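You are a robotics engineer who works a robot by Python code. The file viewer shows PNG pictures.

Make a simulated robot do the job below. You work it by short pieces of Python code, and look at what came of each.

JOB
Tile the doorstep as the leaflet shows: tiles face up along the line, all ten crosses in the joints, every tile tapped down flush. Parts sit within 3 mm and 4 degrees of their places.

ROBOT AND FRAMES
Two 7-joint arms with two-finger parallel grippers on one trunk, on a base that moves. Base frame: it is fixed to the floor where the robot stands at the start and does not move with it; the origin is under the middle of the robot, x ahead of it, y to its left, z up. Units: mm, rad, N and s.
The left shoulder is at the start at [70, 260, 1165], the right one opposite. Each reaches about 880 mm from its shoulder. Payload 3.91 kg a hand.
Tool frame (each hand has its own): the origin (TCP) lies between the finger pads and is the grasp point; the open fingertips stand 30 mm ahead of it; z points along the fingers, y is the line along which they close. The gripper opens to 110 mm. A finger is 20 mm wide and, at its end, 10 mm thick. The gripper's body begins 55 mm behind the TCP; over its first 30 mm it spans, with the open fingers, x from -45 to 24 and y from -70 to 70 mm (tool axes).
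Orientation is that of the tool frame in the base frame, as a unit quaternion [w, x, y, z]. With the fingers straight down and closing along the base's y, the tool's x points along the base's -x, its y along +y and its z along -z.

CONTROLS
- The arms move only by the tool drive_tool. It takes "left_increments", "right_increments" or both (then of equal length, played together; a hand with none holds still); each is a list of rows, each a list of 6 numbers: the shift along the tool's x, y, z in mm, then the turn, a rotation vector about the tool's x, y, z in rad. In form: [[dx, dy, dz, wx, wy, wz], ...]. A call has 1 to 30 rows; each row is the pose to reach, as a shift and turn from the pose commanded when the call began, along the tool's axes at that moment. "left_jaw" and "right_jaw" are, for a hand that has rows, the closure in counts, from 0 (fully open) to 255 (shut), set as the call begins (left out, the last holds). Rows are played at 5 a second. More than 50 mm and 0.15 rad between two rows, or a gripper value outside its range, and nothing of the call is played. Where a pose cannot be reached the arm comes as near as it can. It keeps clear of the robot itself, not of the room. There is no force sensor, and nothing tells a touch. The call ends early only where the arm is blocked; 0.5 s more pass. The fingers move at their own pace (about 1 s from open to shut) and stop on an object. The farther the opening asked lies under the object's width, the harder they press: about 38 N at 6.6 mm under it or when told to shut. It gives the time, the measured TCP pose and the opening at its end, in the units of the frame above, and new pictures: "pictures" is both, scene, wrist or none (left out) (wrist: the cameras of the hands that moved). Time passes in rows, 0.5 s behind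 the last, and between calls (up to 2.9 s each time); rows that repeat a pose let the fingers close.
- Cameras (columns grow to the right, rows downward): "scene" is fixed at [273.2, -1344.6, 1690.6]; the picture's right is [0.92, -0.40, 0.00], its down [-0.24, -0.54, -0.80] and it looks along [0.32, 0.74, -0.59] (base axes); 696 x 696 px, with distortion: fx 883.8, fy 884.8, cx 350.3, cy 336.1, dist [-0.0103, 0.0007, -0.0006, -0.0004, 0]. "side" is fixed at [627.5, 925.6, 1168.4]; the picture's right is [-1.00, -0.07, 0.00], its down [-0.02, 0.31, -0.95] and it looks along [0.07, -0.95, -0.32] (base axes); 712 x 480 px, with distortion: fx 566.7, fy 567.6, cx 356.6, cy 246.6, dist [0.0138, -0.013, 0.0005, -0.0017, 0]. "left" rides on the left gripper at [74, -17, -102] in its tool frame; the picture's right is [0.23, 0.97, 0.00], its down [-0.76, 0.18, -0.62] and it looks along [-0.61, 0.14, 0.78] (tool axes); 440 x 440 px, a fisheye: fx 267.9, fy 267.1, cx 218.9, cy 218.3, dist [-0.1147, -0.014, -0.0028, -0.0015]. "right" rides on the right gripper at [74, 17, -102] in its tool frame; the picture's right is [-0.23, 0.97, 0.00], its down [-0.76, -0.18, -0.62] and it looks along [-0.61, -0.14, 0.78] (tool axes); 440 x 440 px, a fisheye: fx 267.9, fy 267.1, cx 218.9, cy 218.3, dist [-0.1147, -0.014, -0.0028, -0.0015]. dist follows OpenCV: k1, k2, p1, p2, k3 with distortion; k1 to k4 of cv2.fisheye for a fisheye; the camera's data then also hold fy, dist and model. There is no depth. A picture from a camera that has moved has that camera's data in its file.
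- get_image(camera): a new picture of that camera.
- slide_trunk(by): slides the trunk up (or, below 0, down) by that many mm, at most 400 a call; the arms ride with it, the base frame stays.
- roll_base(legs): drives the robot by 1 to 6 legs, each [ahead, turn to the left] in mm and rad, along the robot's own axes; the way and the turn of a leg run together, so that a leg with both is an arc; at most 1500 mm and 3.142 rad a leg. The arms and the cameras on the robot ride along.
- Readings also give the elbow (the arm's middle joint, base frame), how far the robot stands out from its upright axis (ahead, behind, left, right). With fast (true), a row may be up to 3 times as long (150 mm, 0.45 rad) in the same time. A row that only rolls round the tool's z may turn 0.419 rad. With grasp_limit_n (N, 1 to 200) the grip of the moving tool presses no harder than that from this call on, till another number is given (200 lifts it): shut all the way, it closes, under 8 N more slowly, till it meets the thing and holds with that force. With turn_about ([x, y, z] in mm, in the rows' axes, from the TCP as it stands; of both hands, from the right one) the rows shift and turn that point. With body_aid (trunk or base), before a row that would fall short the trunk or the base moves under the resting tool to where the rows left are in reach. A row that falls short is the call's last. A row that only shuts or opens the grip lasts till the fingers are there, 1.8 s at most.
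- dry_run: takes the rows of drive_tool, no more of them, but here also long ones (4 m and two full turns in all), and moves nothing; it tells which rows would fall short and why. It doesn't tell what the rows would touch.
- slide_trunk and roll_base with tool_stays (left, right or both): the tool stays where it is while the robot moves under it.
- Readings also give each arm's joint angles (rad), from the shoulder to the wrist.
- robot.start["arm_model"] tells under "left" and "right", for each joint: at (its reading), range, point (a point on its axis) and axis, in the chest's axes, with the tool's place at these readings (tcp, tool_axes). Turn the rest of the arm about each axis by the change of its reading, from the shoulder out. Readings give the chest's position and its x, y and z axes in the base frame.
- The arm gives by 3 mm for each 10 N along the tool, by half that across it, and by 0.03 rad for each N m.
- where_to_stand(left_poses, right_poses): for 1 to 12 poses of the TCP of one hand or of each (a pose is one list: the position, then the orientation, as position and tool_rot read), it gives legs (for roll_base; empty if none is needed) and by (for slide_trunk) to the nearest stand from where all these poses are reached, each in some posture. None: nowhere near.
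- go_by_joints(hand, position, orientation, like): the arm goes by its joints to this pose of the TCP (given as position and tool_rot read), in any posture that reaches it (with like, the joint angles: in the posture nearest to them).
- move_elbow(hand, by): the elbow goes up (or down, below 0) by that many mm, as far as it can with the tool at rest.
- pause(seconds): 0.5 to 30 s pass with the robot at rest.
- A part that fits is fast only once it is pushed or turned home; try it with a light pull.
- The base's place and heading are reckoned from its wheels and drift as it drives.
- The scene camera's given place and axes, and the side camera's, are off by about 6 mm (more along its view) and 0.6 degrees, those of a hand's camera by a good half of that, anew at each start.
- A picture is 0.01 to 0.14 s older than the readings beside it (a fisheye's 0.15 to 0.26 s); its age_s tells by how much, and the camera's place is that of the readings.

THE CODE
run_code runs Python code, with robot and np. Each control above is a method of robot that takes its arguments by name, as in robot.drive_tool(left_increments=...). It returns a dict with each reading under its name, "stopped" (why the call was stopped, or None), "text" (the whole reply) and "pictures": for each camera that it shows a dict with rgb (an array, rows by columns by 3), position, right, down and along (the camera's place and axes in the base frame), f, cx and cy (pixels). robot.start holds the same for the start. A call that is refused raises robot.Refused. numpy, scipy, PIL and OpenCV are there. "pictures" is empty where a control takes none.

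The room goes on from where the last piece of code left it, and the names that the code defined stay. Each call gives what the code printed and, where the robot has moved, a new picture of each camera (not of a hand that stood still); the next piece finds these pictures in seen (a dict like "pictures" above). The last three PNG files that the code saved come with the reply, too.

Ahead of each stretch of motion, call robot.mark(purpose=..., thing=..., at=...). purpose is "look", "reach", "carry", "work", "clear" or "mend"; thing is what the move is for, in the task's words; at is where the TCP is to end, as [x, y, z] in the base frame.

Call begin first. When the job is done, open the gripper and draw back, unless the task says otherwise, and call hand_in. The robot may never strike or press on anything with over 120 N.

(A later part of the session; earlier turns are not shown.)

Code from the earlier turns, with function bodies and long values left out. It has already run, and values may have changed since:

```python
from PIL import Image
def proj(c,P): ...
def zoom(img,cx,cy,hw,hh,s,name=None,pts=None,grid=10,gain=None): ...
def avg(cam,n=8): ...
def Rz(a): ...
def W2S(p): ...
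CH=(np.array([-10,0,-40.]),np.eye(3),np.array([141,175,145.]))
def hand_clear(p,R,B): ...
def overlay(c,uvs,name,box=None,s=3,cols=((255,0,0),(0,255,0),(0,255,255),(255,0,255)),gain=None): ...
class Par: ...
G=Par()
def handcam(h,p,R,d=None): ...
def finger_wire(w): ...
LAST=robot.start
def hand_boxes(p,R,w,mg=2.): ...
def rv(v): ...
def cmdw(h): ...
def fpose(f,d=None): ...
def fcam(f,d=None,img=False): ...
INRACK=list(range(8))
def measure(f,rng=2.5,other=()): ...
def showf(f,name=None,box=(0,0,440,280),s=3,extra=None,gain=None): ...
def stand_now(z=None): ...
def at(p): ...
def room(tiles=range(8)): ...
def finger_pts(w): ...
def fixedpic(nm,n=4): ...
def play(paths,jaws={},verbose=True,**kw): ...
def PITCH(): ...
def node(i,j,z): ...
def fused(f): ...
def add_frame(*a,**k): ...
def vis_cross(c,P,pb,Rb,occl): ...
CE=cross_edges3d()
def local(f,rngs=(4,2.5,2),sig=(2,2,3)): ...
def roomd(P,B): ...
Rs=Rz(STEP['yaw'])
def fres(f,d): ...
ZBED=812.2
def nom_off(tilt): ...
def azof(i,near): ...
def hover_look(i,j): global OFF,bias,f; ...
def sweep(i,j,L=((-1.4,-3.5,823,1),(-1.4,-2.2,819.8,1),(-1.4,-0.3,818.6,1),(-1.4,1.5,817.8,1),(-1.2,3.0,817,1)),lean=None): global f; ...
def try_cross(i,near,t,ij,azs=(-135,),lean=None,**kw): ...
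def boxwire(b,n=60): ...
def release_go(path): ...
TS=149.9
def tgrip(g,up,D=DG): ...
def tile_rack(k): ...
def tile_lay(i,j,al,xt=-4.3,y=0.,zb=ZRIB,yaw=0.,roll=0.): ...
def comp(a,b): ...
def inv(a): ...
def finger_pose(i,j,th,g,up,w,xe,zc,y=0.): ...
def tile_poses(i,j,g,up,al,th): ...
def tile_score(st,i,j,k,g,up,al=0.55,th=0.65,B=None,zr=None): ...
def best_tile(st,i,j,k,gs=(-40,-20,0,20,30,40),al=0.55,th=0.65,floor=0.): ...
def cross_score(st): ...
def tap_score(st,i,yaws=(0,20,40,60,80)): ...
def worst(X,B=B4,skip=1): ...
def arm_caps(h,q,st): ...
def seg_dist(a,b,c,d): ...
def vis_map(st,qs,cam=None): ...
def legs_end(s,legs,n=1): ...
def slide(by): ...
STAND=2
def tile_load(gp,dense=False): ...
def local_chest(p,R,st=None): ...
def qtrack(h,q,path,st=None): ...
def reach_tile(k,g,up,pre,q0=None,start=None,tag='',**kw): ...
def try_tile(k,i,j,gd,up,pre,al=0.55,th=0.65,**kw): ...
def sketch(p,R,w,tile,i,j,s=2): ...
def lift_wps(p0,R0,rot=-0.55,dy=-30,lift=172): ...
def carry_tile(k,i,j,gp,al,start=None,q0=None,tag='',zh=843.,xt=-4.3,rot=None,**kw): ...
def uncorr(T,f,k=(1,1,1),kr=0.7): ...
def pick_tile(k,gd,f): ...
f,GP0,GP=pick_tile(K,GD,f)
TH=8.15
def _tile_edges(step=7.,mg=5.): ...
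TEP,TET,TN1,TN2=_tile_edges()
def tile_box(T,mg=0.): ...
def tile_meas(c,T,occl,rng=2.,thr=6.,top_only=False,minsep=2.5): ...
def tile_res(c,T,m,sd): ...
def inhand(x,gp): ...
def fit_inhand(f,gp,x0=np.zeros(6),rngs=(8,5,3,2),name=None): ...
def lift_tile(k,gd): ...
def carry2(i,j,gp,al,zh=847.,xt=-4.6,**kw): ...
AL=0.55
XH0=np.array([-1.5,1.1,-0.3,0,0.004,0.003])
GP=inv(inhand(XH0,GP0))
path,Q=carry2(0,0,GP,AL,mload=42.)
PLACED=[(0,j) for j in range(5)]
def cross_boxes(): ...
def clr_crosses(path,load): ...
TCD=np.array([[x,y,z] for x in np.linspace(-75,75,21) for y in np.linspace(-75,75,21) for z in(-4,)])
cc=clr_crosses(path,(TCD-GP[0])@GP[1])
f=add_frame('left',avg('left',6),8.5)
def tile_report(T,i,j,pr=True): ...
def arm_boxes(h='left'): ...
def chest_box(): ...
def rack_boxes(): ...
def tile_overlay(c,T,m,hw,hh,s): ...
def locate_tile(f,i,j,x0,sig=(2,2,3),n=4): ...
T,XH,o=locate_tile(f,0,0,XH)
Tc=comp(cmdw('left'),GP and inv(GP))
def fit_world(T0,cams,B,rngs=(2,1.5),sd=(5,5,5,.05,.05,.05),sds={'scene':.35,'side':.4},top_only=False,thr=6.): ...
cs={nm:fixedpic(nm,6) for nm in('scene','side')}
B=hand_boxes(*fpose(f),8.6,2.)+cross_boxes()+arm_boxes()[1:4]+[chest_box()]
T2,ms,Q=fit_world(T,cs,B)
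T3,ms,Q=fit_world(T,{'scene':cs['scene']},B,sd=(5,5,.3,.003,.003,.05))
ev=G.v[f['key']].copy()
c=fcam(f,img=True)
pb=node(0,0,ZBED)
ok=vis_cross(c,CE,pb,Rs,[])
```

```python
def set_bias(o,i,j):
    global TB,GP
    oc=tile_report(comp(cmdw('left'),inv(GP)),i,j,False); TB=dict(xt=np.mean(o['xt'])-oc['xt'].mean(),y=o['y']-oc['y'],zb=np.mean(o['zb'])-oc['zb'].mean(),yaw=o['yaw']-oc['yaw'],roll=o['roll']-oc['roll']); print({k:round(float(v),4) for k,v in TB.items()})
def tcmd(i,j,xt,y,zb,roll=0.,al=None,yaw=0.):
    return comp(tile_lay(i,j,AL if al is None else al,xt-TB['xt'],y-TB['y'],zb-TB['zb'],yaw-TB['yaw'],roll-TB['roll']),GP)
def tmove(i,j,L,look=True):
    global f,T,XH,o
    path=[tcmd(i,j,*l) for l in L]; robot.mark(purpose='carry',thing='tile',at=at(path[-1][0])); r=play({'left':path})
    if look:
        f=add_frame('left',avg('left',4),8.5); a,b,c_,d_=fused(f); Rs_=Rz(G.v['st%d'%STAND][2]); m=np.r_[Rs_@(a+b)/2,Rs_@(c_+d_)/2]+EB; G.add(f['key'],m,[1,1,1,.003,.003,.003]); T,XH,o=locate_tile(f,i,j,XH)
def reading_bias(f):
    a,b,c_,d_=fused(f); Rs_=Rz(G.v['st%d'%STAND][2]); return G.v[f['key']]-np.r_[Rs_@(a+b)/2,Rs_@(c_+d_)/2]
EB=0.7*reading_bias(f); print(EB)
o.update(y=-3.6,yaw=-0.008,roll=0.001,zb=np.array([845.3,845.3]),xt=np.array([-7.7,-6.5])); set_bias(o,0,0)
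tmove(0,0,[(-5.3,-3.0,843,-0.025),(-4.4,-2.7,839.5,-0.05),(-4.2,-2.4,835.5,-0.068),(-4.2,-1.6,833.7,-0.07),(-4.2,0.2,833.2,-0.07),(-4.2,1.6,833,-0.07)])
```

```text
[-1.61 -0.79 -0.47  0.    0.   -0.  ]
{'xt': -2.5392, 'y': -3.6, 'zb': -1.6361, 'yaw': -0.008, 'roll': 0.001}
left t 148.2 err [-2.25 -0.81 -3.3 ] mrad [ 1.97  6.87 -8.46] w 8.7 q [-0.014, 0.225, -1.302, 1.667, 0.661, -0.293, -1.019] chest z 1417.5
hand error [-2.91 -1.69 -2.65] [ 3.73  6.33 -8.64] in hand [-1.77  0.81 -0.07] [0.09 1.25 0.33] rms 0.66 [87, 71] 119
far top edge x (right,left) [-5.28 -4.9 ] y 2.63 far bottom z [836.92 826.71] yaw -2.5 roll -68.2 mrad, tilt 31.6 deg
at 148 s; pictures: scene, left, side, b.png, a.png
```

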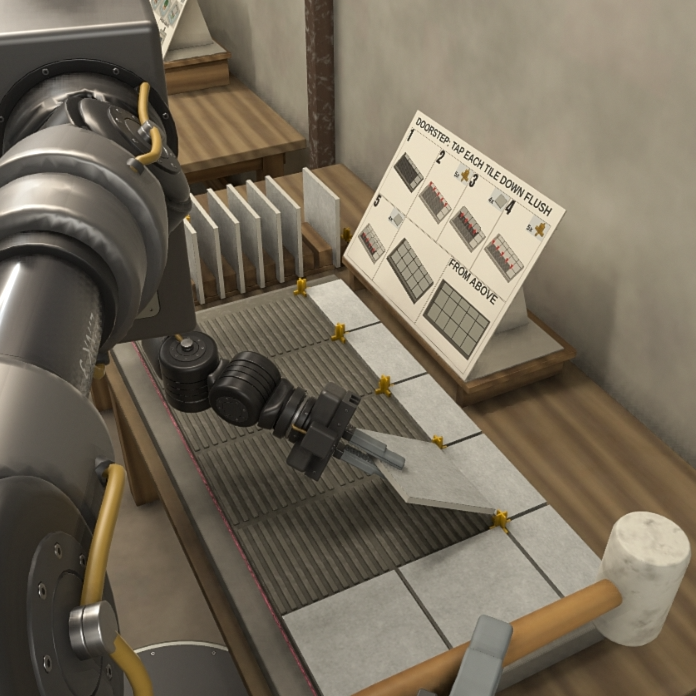

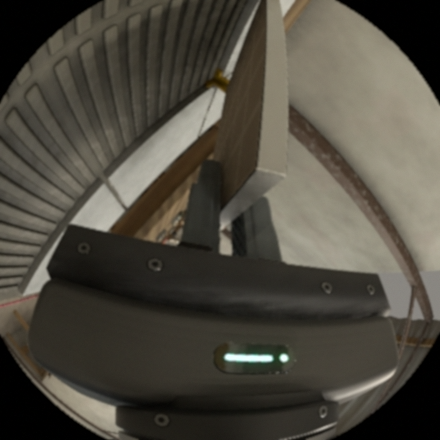

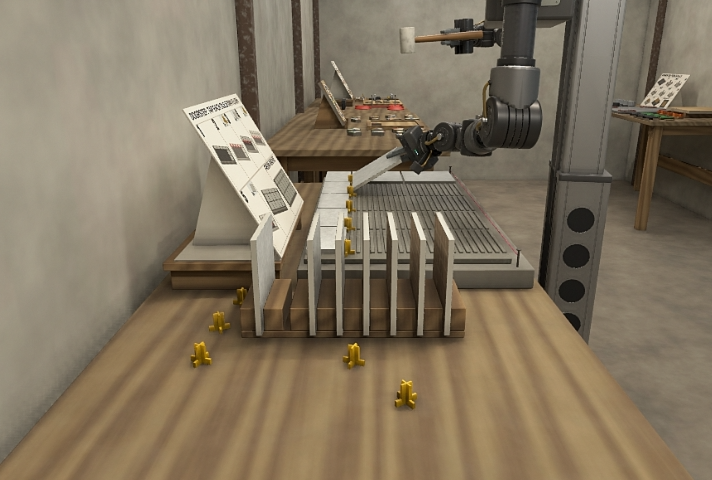

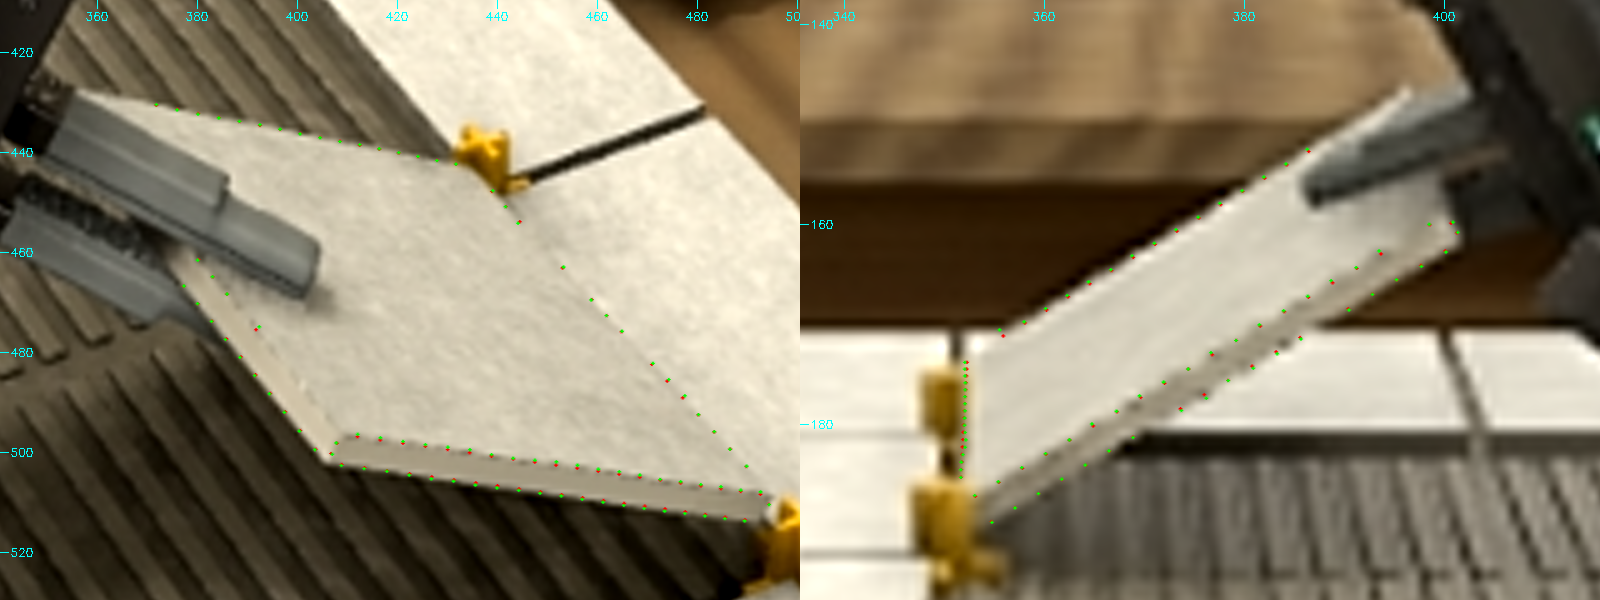

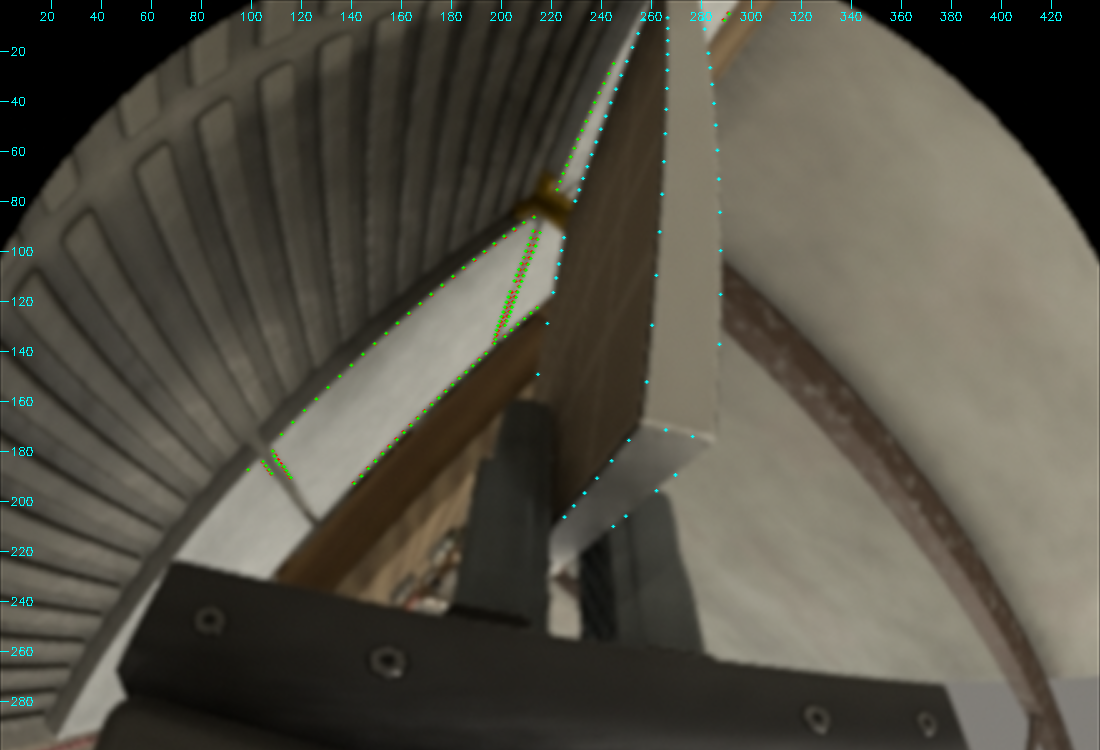

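```python
s_now=fixedpic('scene',8); sd_now=fixedpic('side',8)
def corner_view(c,i,j,T=None,hw=16,s=18):
    pb=node(i,j,ZBED); u,v=proj(c,pb+[0,0,14])[0].round(); ok=vis_cross(c,CE,pb,Rs,[tile_box(T)] if T is not None else []); L=[proj(c,CE[ok]@Rs.T+pb)]
    if T is not None: L.append(proj(c,boxwire(tile_box(T),150)))
    return np.hstack([overlay(c,L,None,(u-hw,v-hw,u+hw,v+hw),s,gain=1),zoom(c['rgb'],u,v,hw,hw,s,gain=1)])
u,v=proj(s_now,node(0,1,826))[0].round()
Image.fromarray(np.hstack([corner_view(s_now,0,1,T),zoom(c_prev['rgb'] if 'c_prev' in globals() else seen['scene']['rgb'],u,v,16,16,18,gain=1)])).save('a.png')
Image.fromarray(corner_view(s_now,0,0,T)).save('b.png')
Image.fromarray(corner_view(sd_now,0,1,T,12,24)).save('c.png')
```

```text
at 148 s; pictures: a.png, b.png, c.png
```

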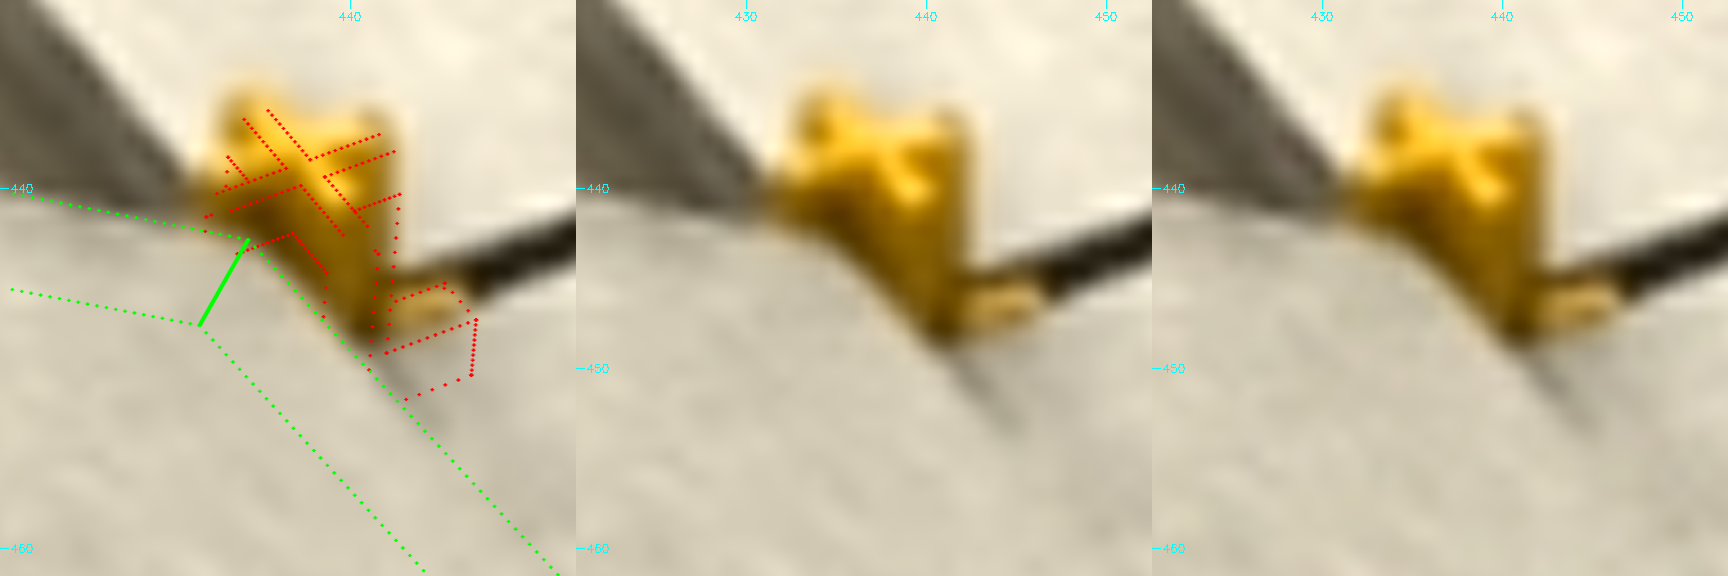

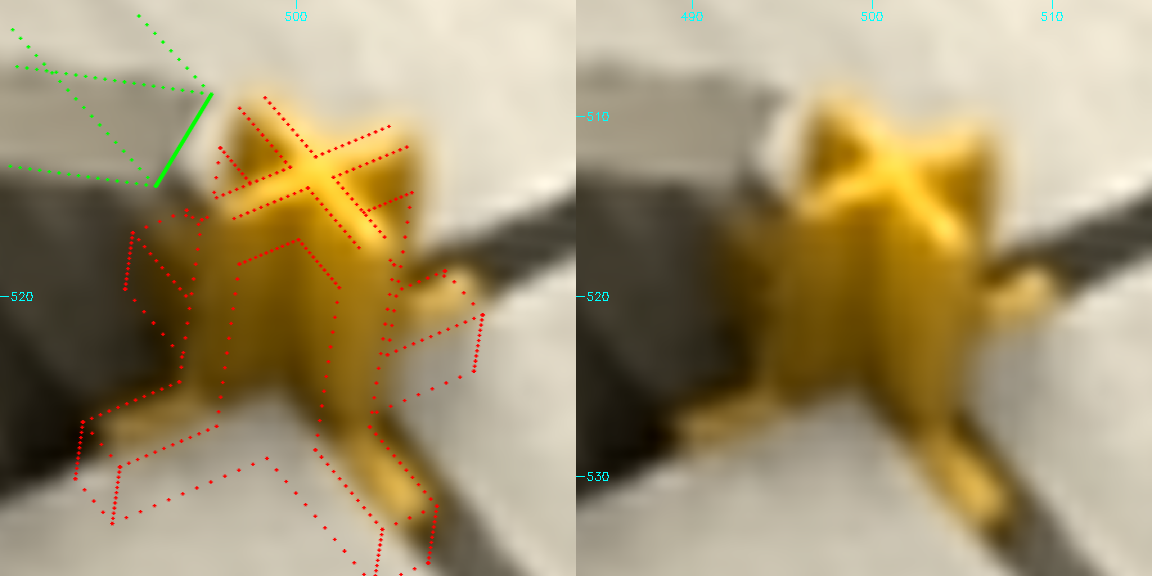

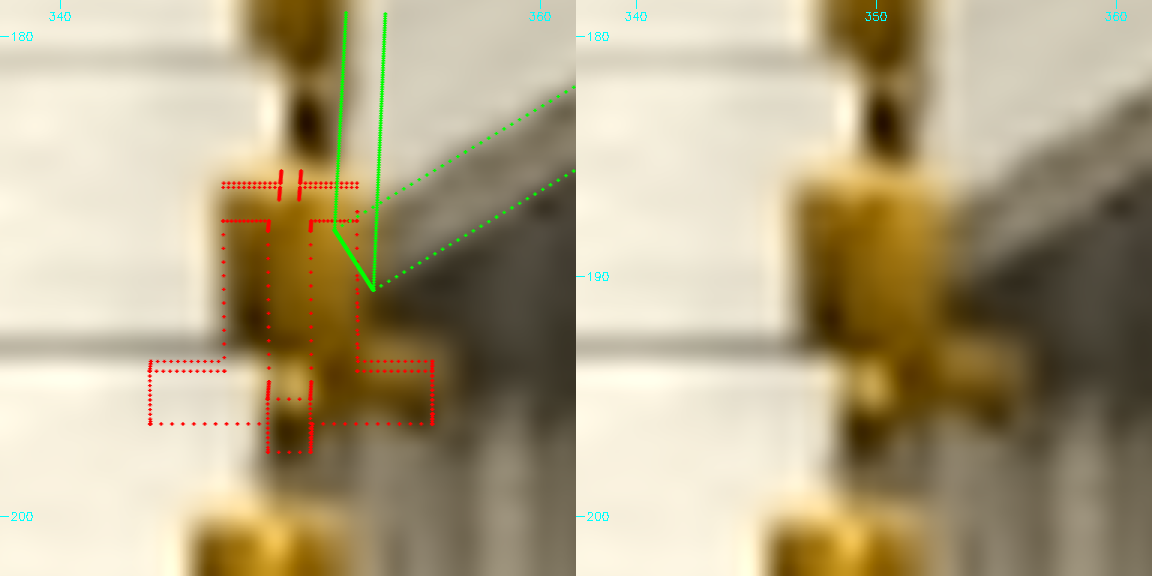

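```python
set_bias(o,0,0)
tmove(0,0,[(-4.7,1.8,829.8,-0.05),(-4.4,1.0,827,-0.025),(-4.2,0.3,823.5,-0.005),(-4.2,0.0,821.3,0)])
def corners(i,j,T):
    s=fixedpic('scene',6); Image.fromarray(np.vstack([corner_view(s,i,j+1,T,15,16),corner_view(s,i,j,T,15,16)])).save('c.png')
corners(0,0,T)
```

```text
{'xt': -3.4666, 'y': -2.827, 'zb': -2.7538, 'yaw': -0.0105, 'roll': 0.0028}
left t 149.8 err [-1.15  1.64 -1.16] mrad [ 0.82  6.33 -6.57] w 8.7 q [-0.009, 0.19, -1.3, 1.635, 0.677, -0.344, -1.075] chest z 1417.5
hand error [-1.82 -0.48 -1.78] [ 1.13  4.02 -5.96] in hand [-2.09  1.22 -0.32] [ 1.48  1.44 -1.06] rms 0.78 [91, 63] 58
far top edge x (right,left) [-3.16 -3.22] y 1.47 far bottom z [822.47 822.13] yaw 0.4 roll -2.3 mrad, tilt 31.6 deg
at 150 s; pictures: scene, left, side, b.png, a.png, c.png
```

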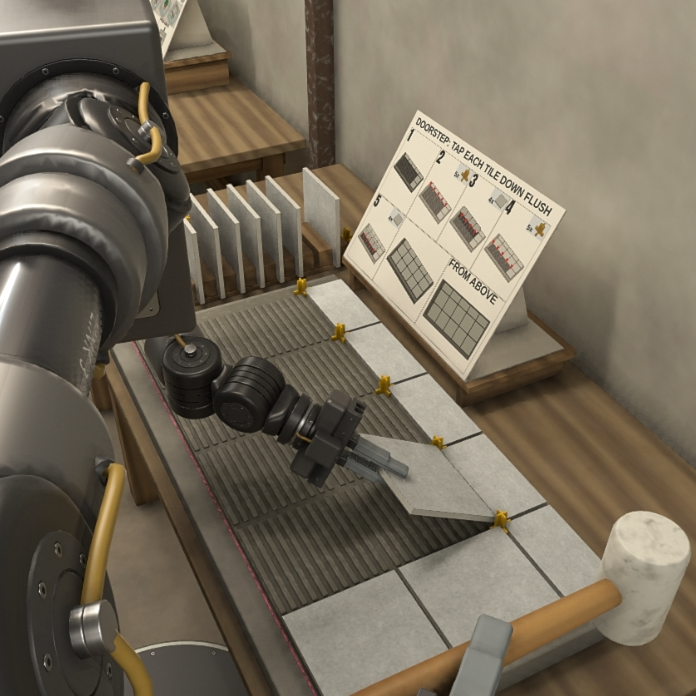

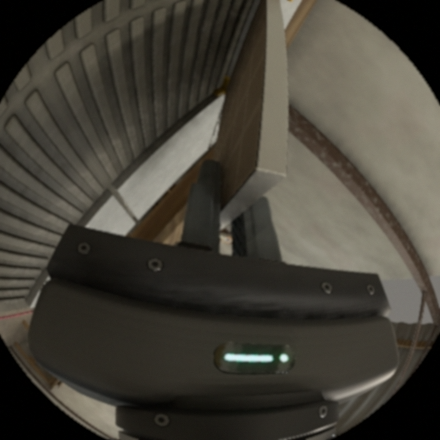

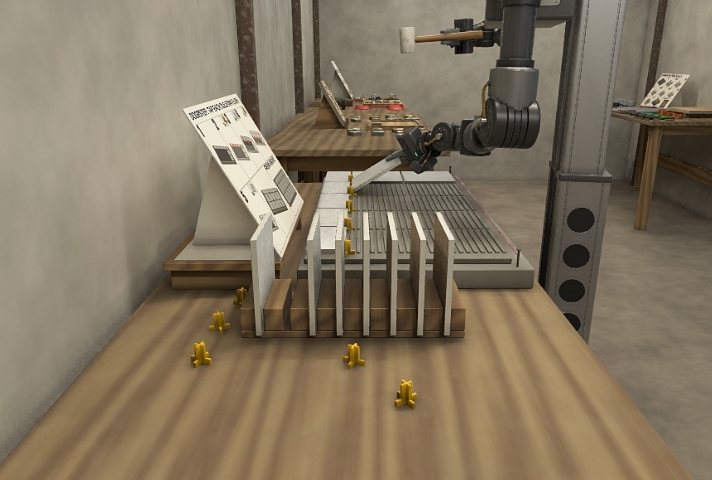

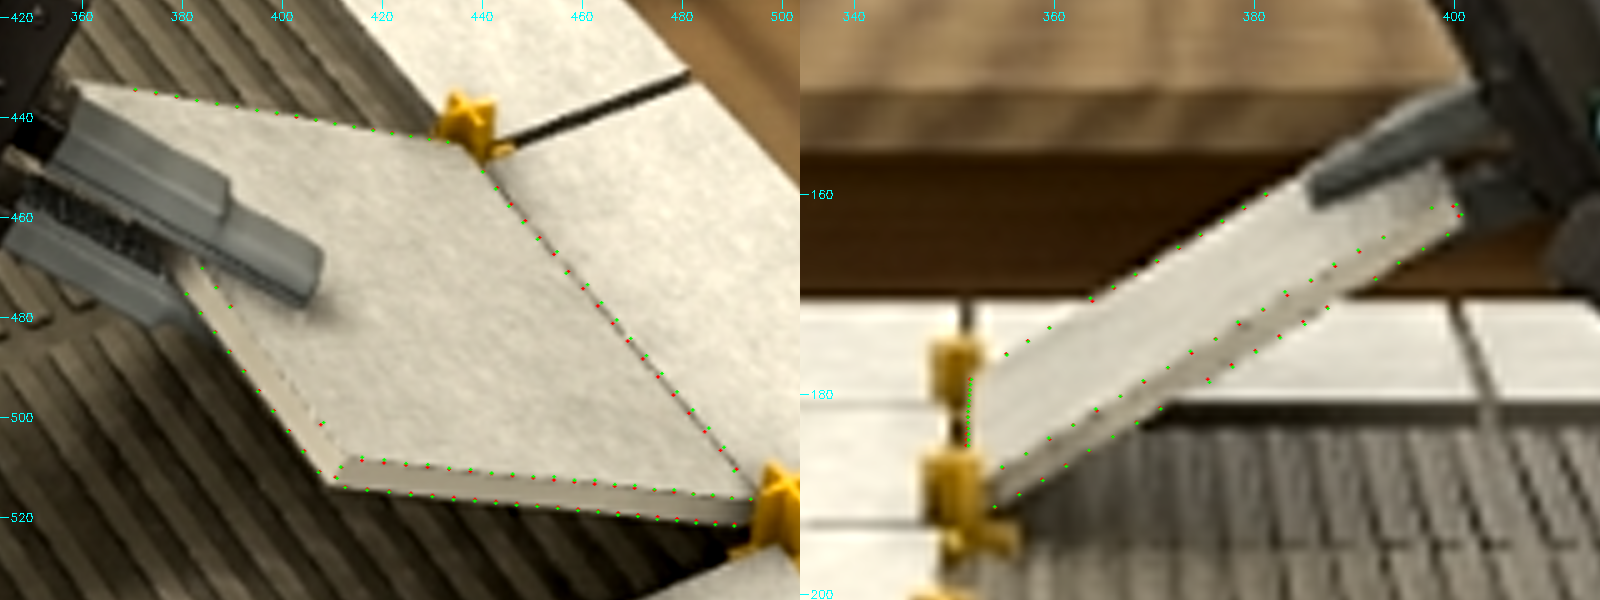

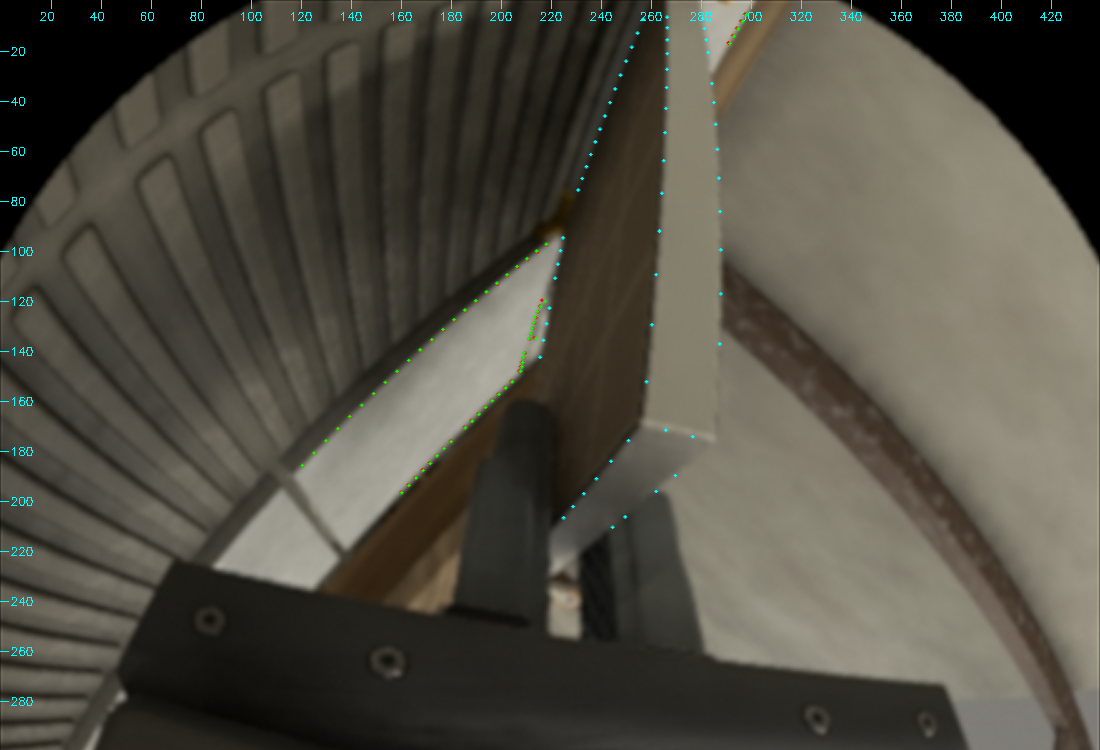

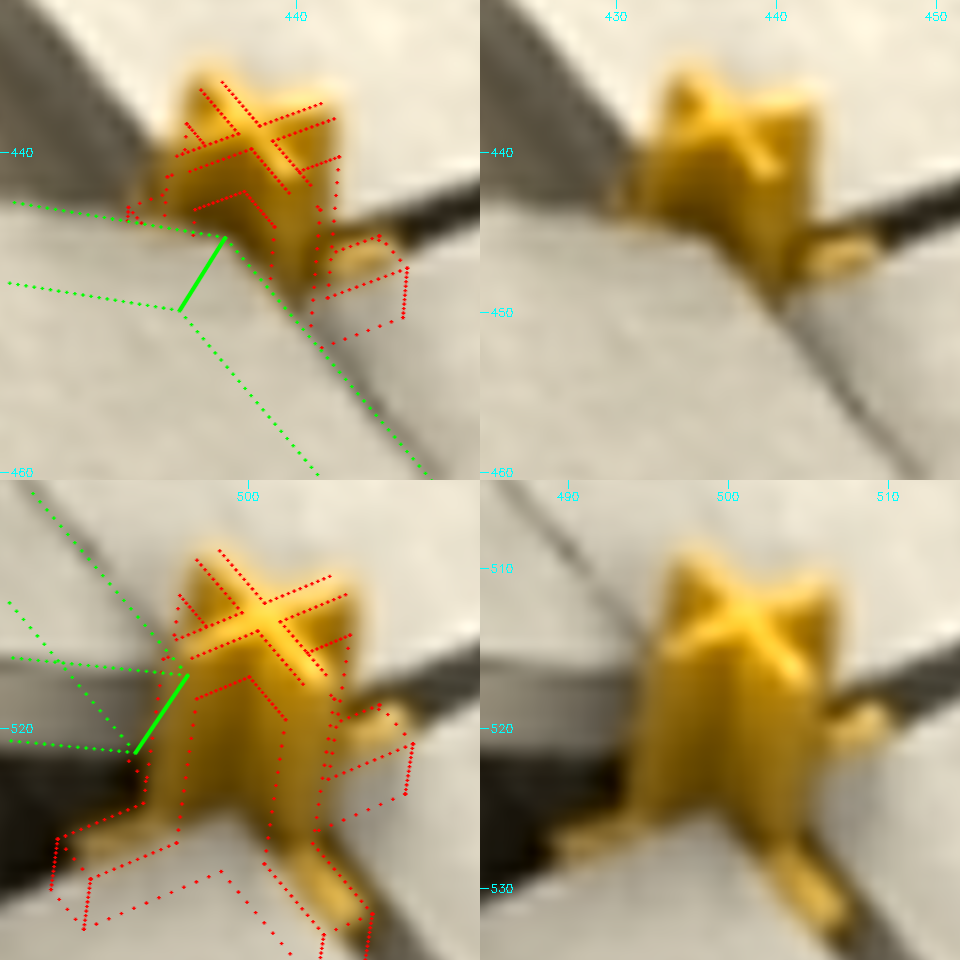

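```python
set_bias(o,0,0)
tmove(0,0,[(-3.5,0.4,821,0),(-3.6,0.0,818.5,0),(-3.6,0.0,816,0),(-3.6,0.0,814,0)])
corners(0,0,T)
```

```text
{'xt': -2.497, 'y': -1.3907, 'zb': -1.6916, 'yaw': -0.0102, 'roll': 0.0006}
left t 150.9 err [-1.76  1.16 -0.52] mrad [ 0.47  4.46 -2.7 ] w 8.7 q [-0.012, 0.18, -1.3, 1.604, 0.677, -0.321, -1.066] chest z 1417.5
hand error [-3.35 -1.08  0.54] [-1.57  3.61 -6.42] in hand [-1.72  1.24 -0.28] [0.61 2.43 3.47] rms 0.61 [92, 63] 40
far top edge x (right,left) [-4.57 -5.15] y -0.12 far bottom z [816.13 815.96] yaw 3.8 roll -1.1 mrad, tilt 31.6 deg
at 151 s; pictures: scene, left, side, b.png, a.png, c.png
```

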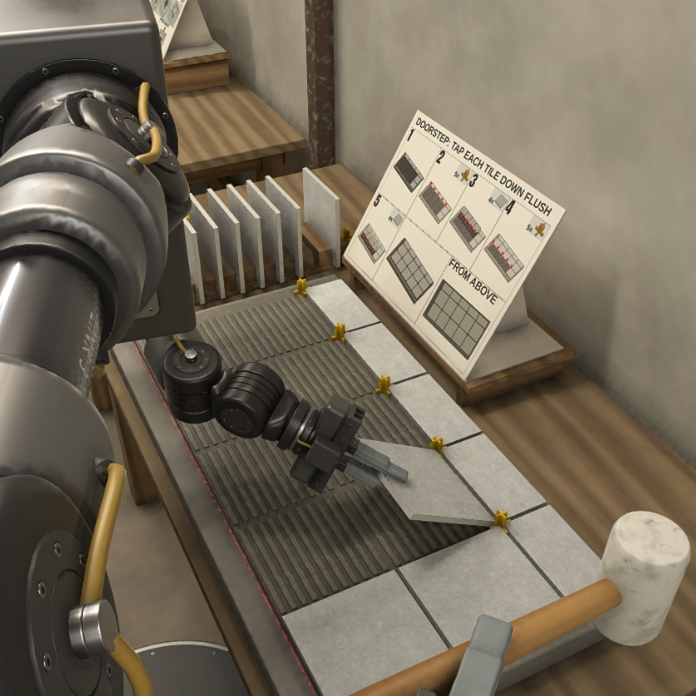

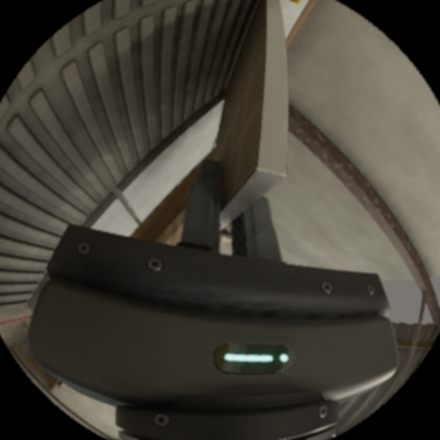

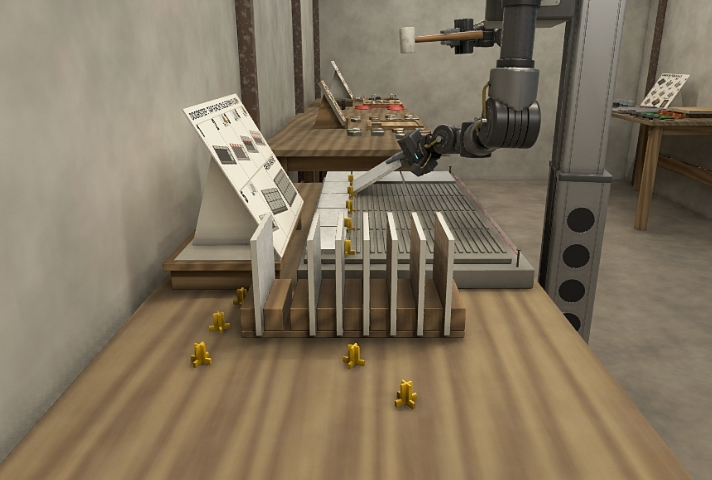

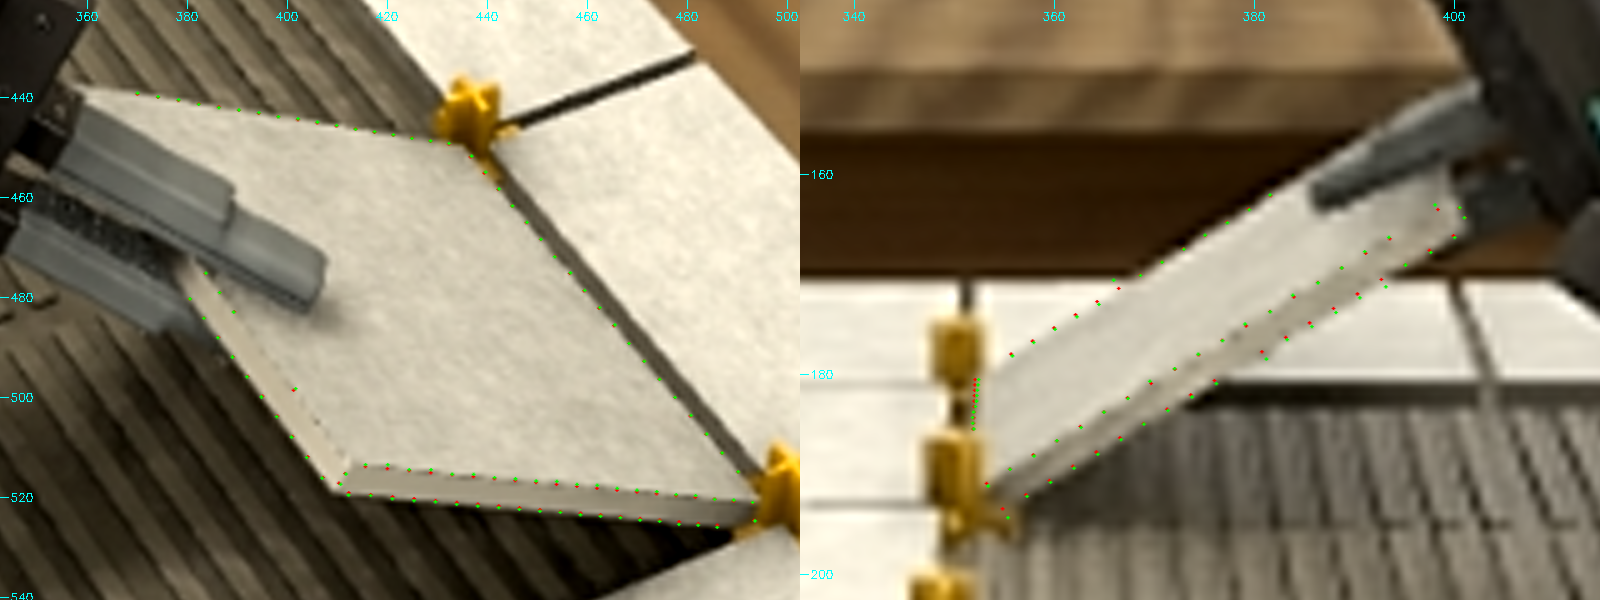

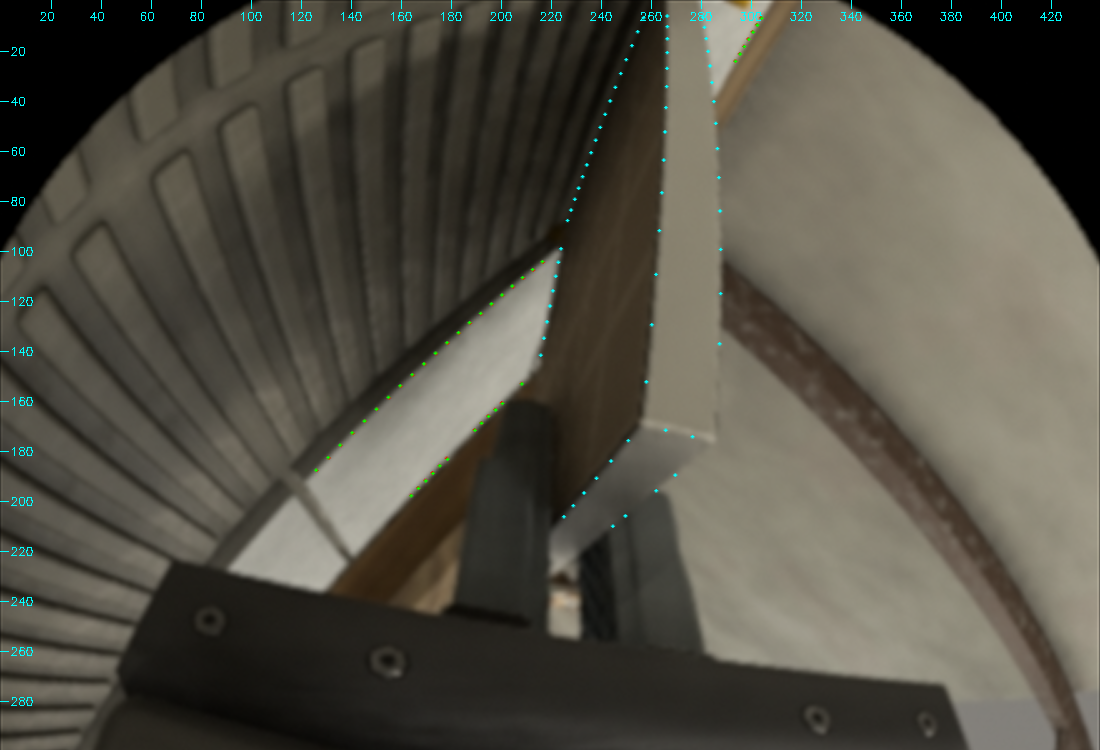

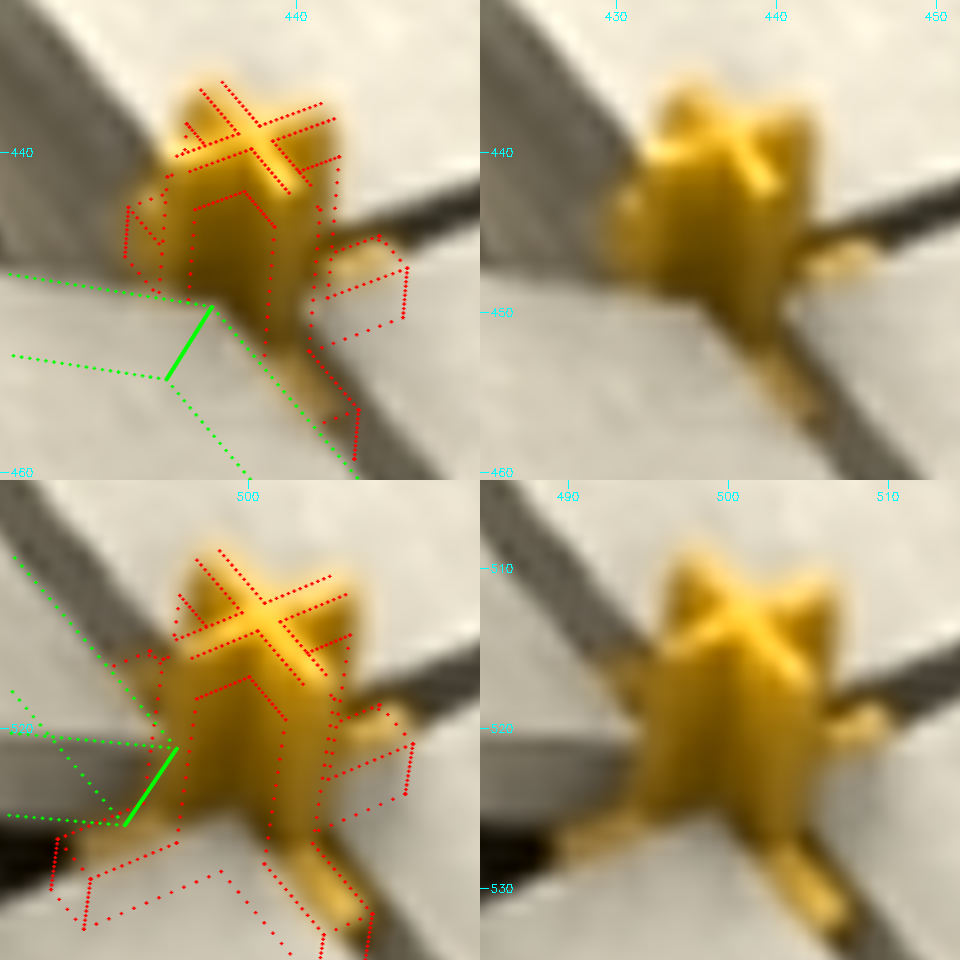

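```python
ZRIB=815.9
def true_pose(pc):
    "where the hand really is for a commanded pose, from the last frame's error"
    e=G.v[f['key']]; return pc[0]+e[:3],rv(e[3:])@pc[1]
def low_finger(p,R,w):
    X=finger_pts(w)@R.T+p; S=W2S(X); k=X[:,2].argmin(); tip=S[(finger_pts(w)[:,2]==30)&(finger_pts(w)[:,1]<0)]; return X[k,2],tip[tip[:,0].argmax()]
p0,R0=cmdw('left'); u_=T[1][:,0]
path=[(p0+u_*s,R0) for s in(0,0.2,0.8,1.7,2.6,3.0)]
print(low_finger(*true_pose(path[-1]),110),'hand',hand_clear(*true_pose(path[-1]),room(INRACK)))
robot.mark(purpose='carry',thing='tile',at=at(path[-1][0])); r=play({'left':path},{'left':0})
def look_free(i,j,T0,sd=(6,4,4,.03,.05,.03),rngs=(4,2.5,1.5),top_only=False,name='b.png',n=4):
    global f
    f=add_frame('left',avg('left',4),LAST['left_grip_width']); a,b,c_,d_=fused(f); Rs_=Rz(G.v['st%d'%STAND][2]); G.add(f['key'],np.r_[Rs_@(a+b)/2,Rs_@(c_+d_)/2]+EB,[1,1,1,.003,.003,.003])
    cs={nm:fixedpic(nm,n) for nm in('scene','side')}; B=hand_boxes(*fpose(f),f['w'],3.)+cross_boxes()+arm_boxes()[1:4]+[chest_box()]+rack_boxes()
    T,ms,Q=fit_world(T0,cs,B,rngs,sd,top_only=top_only); print('rms %.2f'%Q.rms,[int(m[0].sum()) for m in ms.values()])
    Image.fromarray(np.hstack([tile_overlay(cs['scene'],T,ms['scene'],80,60,5),tile_overlay(cs['side'],T,ms['side'],40,30,10)])).save(name); return T,tile_report(T,i,j)
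T,o=look_free(0,0,tile_lay(0,0,np.radians(10.8),xt=-7.4,zb=ZRIB))
```

```text
(np.float64(822.4577028074192), array([-129.84,   71.62,  830.98])) hand 39.476229996556484
left t 153.2 err [-1.29  0.27 -1.64] mrad [ 1.69  5.61 -2.44] w 110.3 q [-0.007, 0.175, -1.295, 1.587, 0.668, -0.316, -1.056] chest z 1417.5
rms 0.55 [100, 87]
far top edge x (right,left) [-6.95 -7.54] y -0.68 far bottom z [815.14 815.02] yaw 3.9 roll -0.8 mrad, tilt 11.4 deg
at 153 s; pictures: scene, left, side, b.png
```

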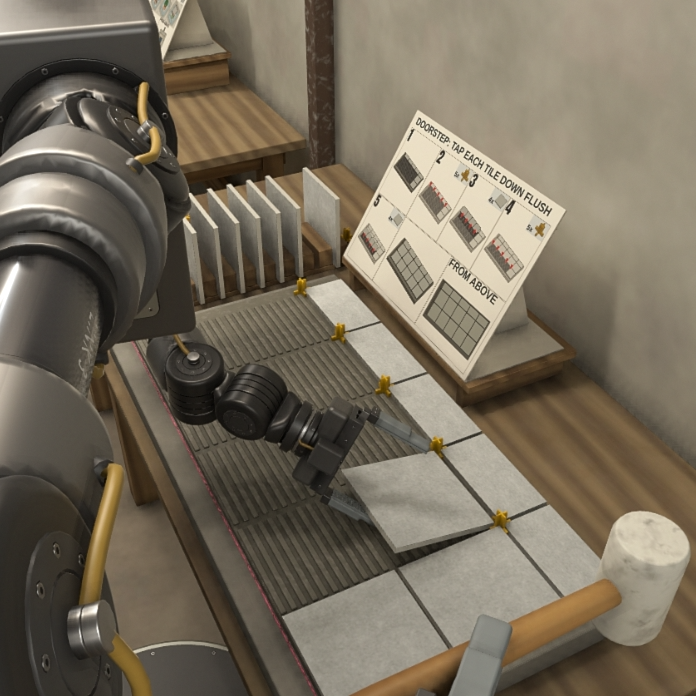

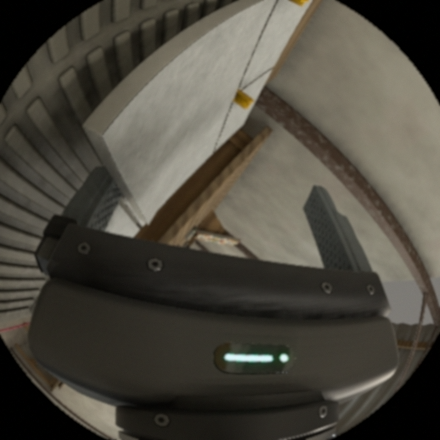

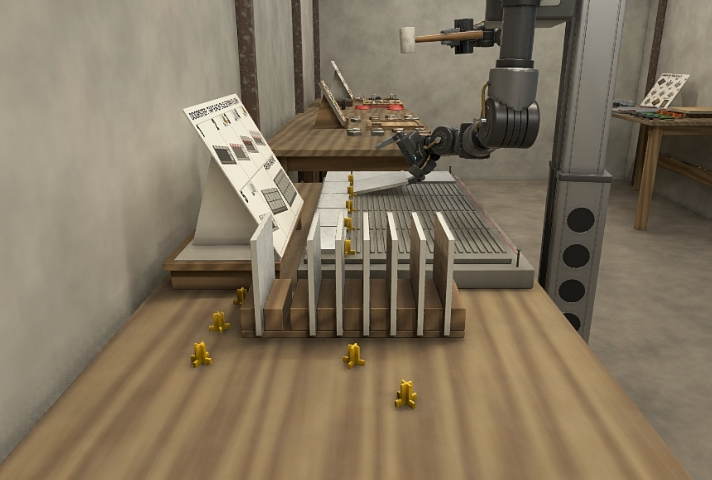

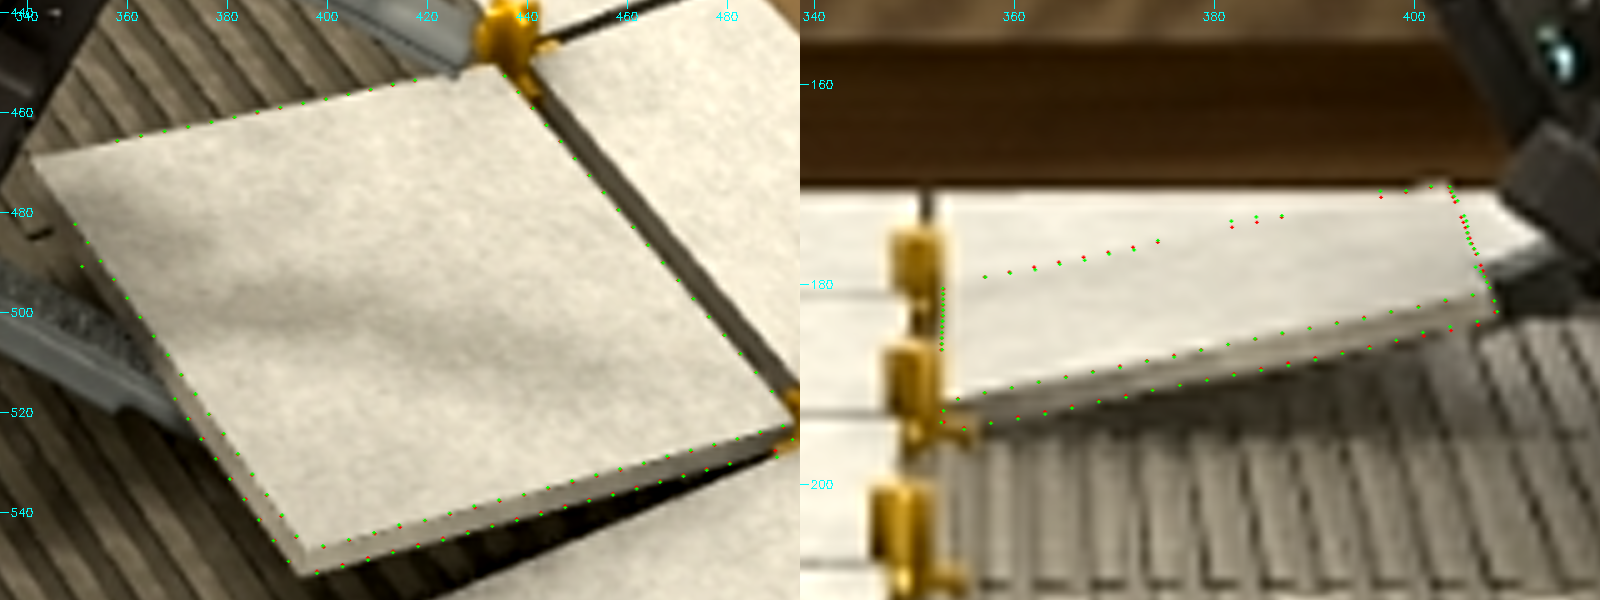

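```python
f['occl']=[tile_box(T,2.)]+cross_boxes(); e0=G.v[f['key']].copy(); print('from readings',e0[:3],e0[3:]*1000); local(f,(3,2,1.5),sig=(1.2,1.2,1.2)); p,R=fpose(f); print(low_finger(p,R,110.3))
c=fcam(f,img=True); overlay(c,[proj(c,boxwire(tile_box(T),40)),proj(c,finger_wire(110)@R.T+p)],'a.png',(0,0,440,300),2.5,gain=1)
ims=[]
for nm,hw,s in(('scene',35,9),('side',21,15)):
    c=fixedpic(nm,4); u,v=proj(c,p+R@[0,-60,5])[0].round(); ims.append(overlay(c,[proj(c,finger_wire(110)@R.T+p)],None,(u-hw,v-hw,u+hw,v+hw),s,gain=1))
Image.fromarray(np.hstack(ims)).save('b.png')
```

```text
from readings [-2.15 -0.13 -1.94] [ 5.21  9.44 -4.48]
local [-2.4  -1.49 -1.62] [ 2.55  6.14 -4.86] sd [0.77 0.8  0.41] rms 0.86 n 126
(np.float64(820.1351752225816), array([-129.12,   71.4 ,  828.65]))
at 153 s; pictures: a.png, b.png
```

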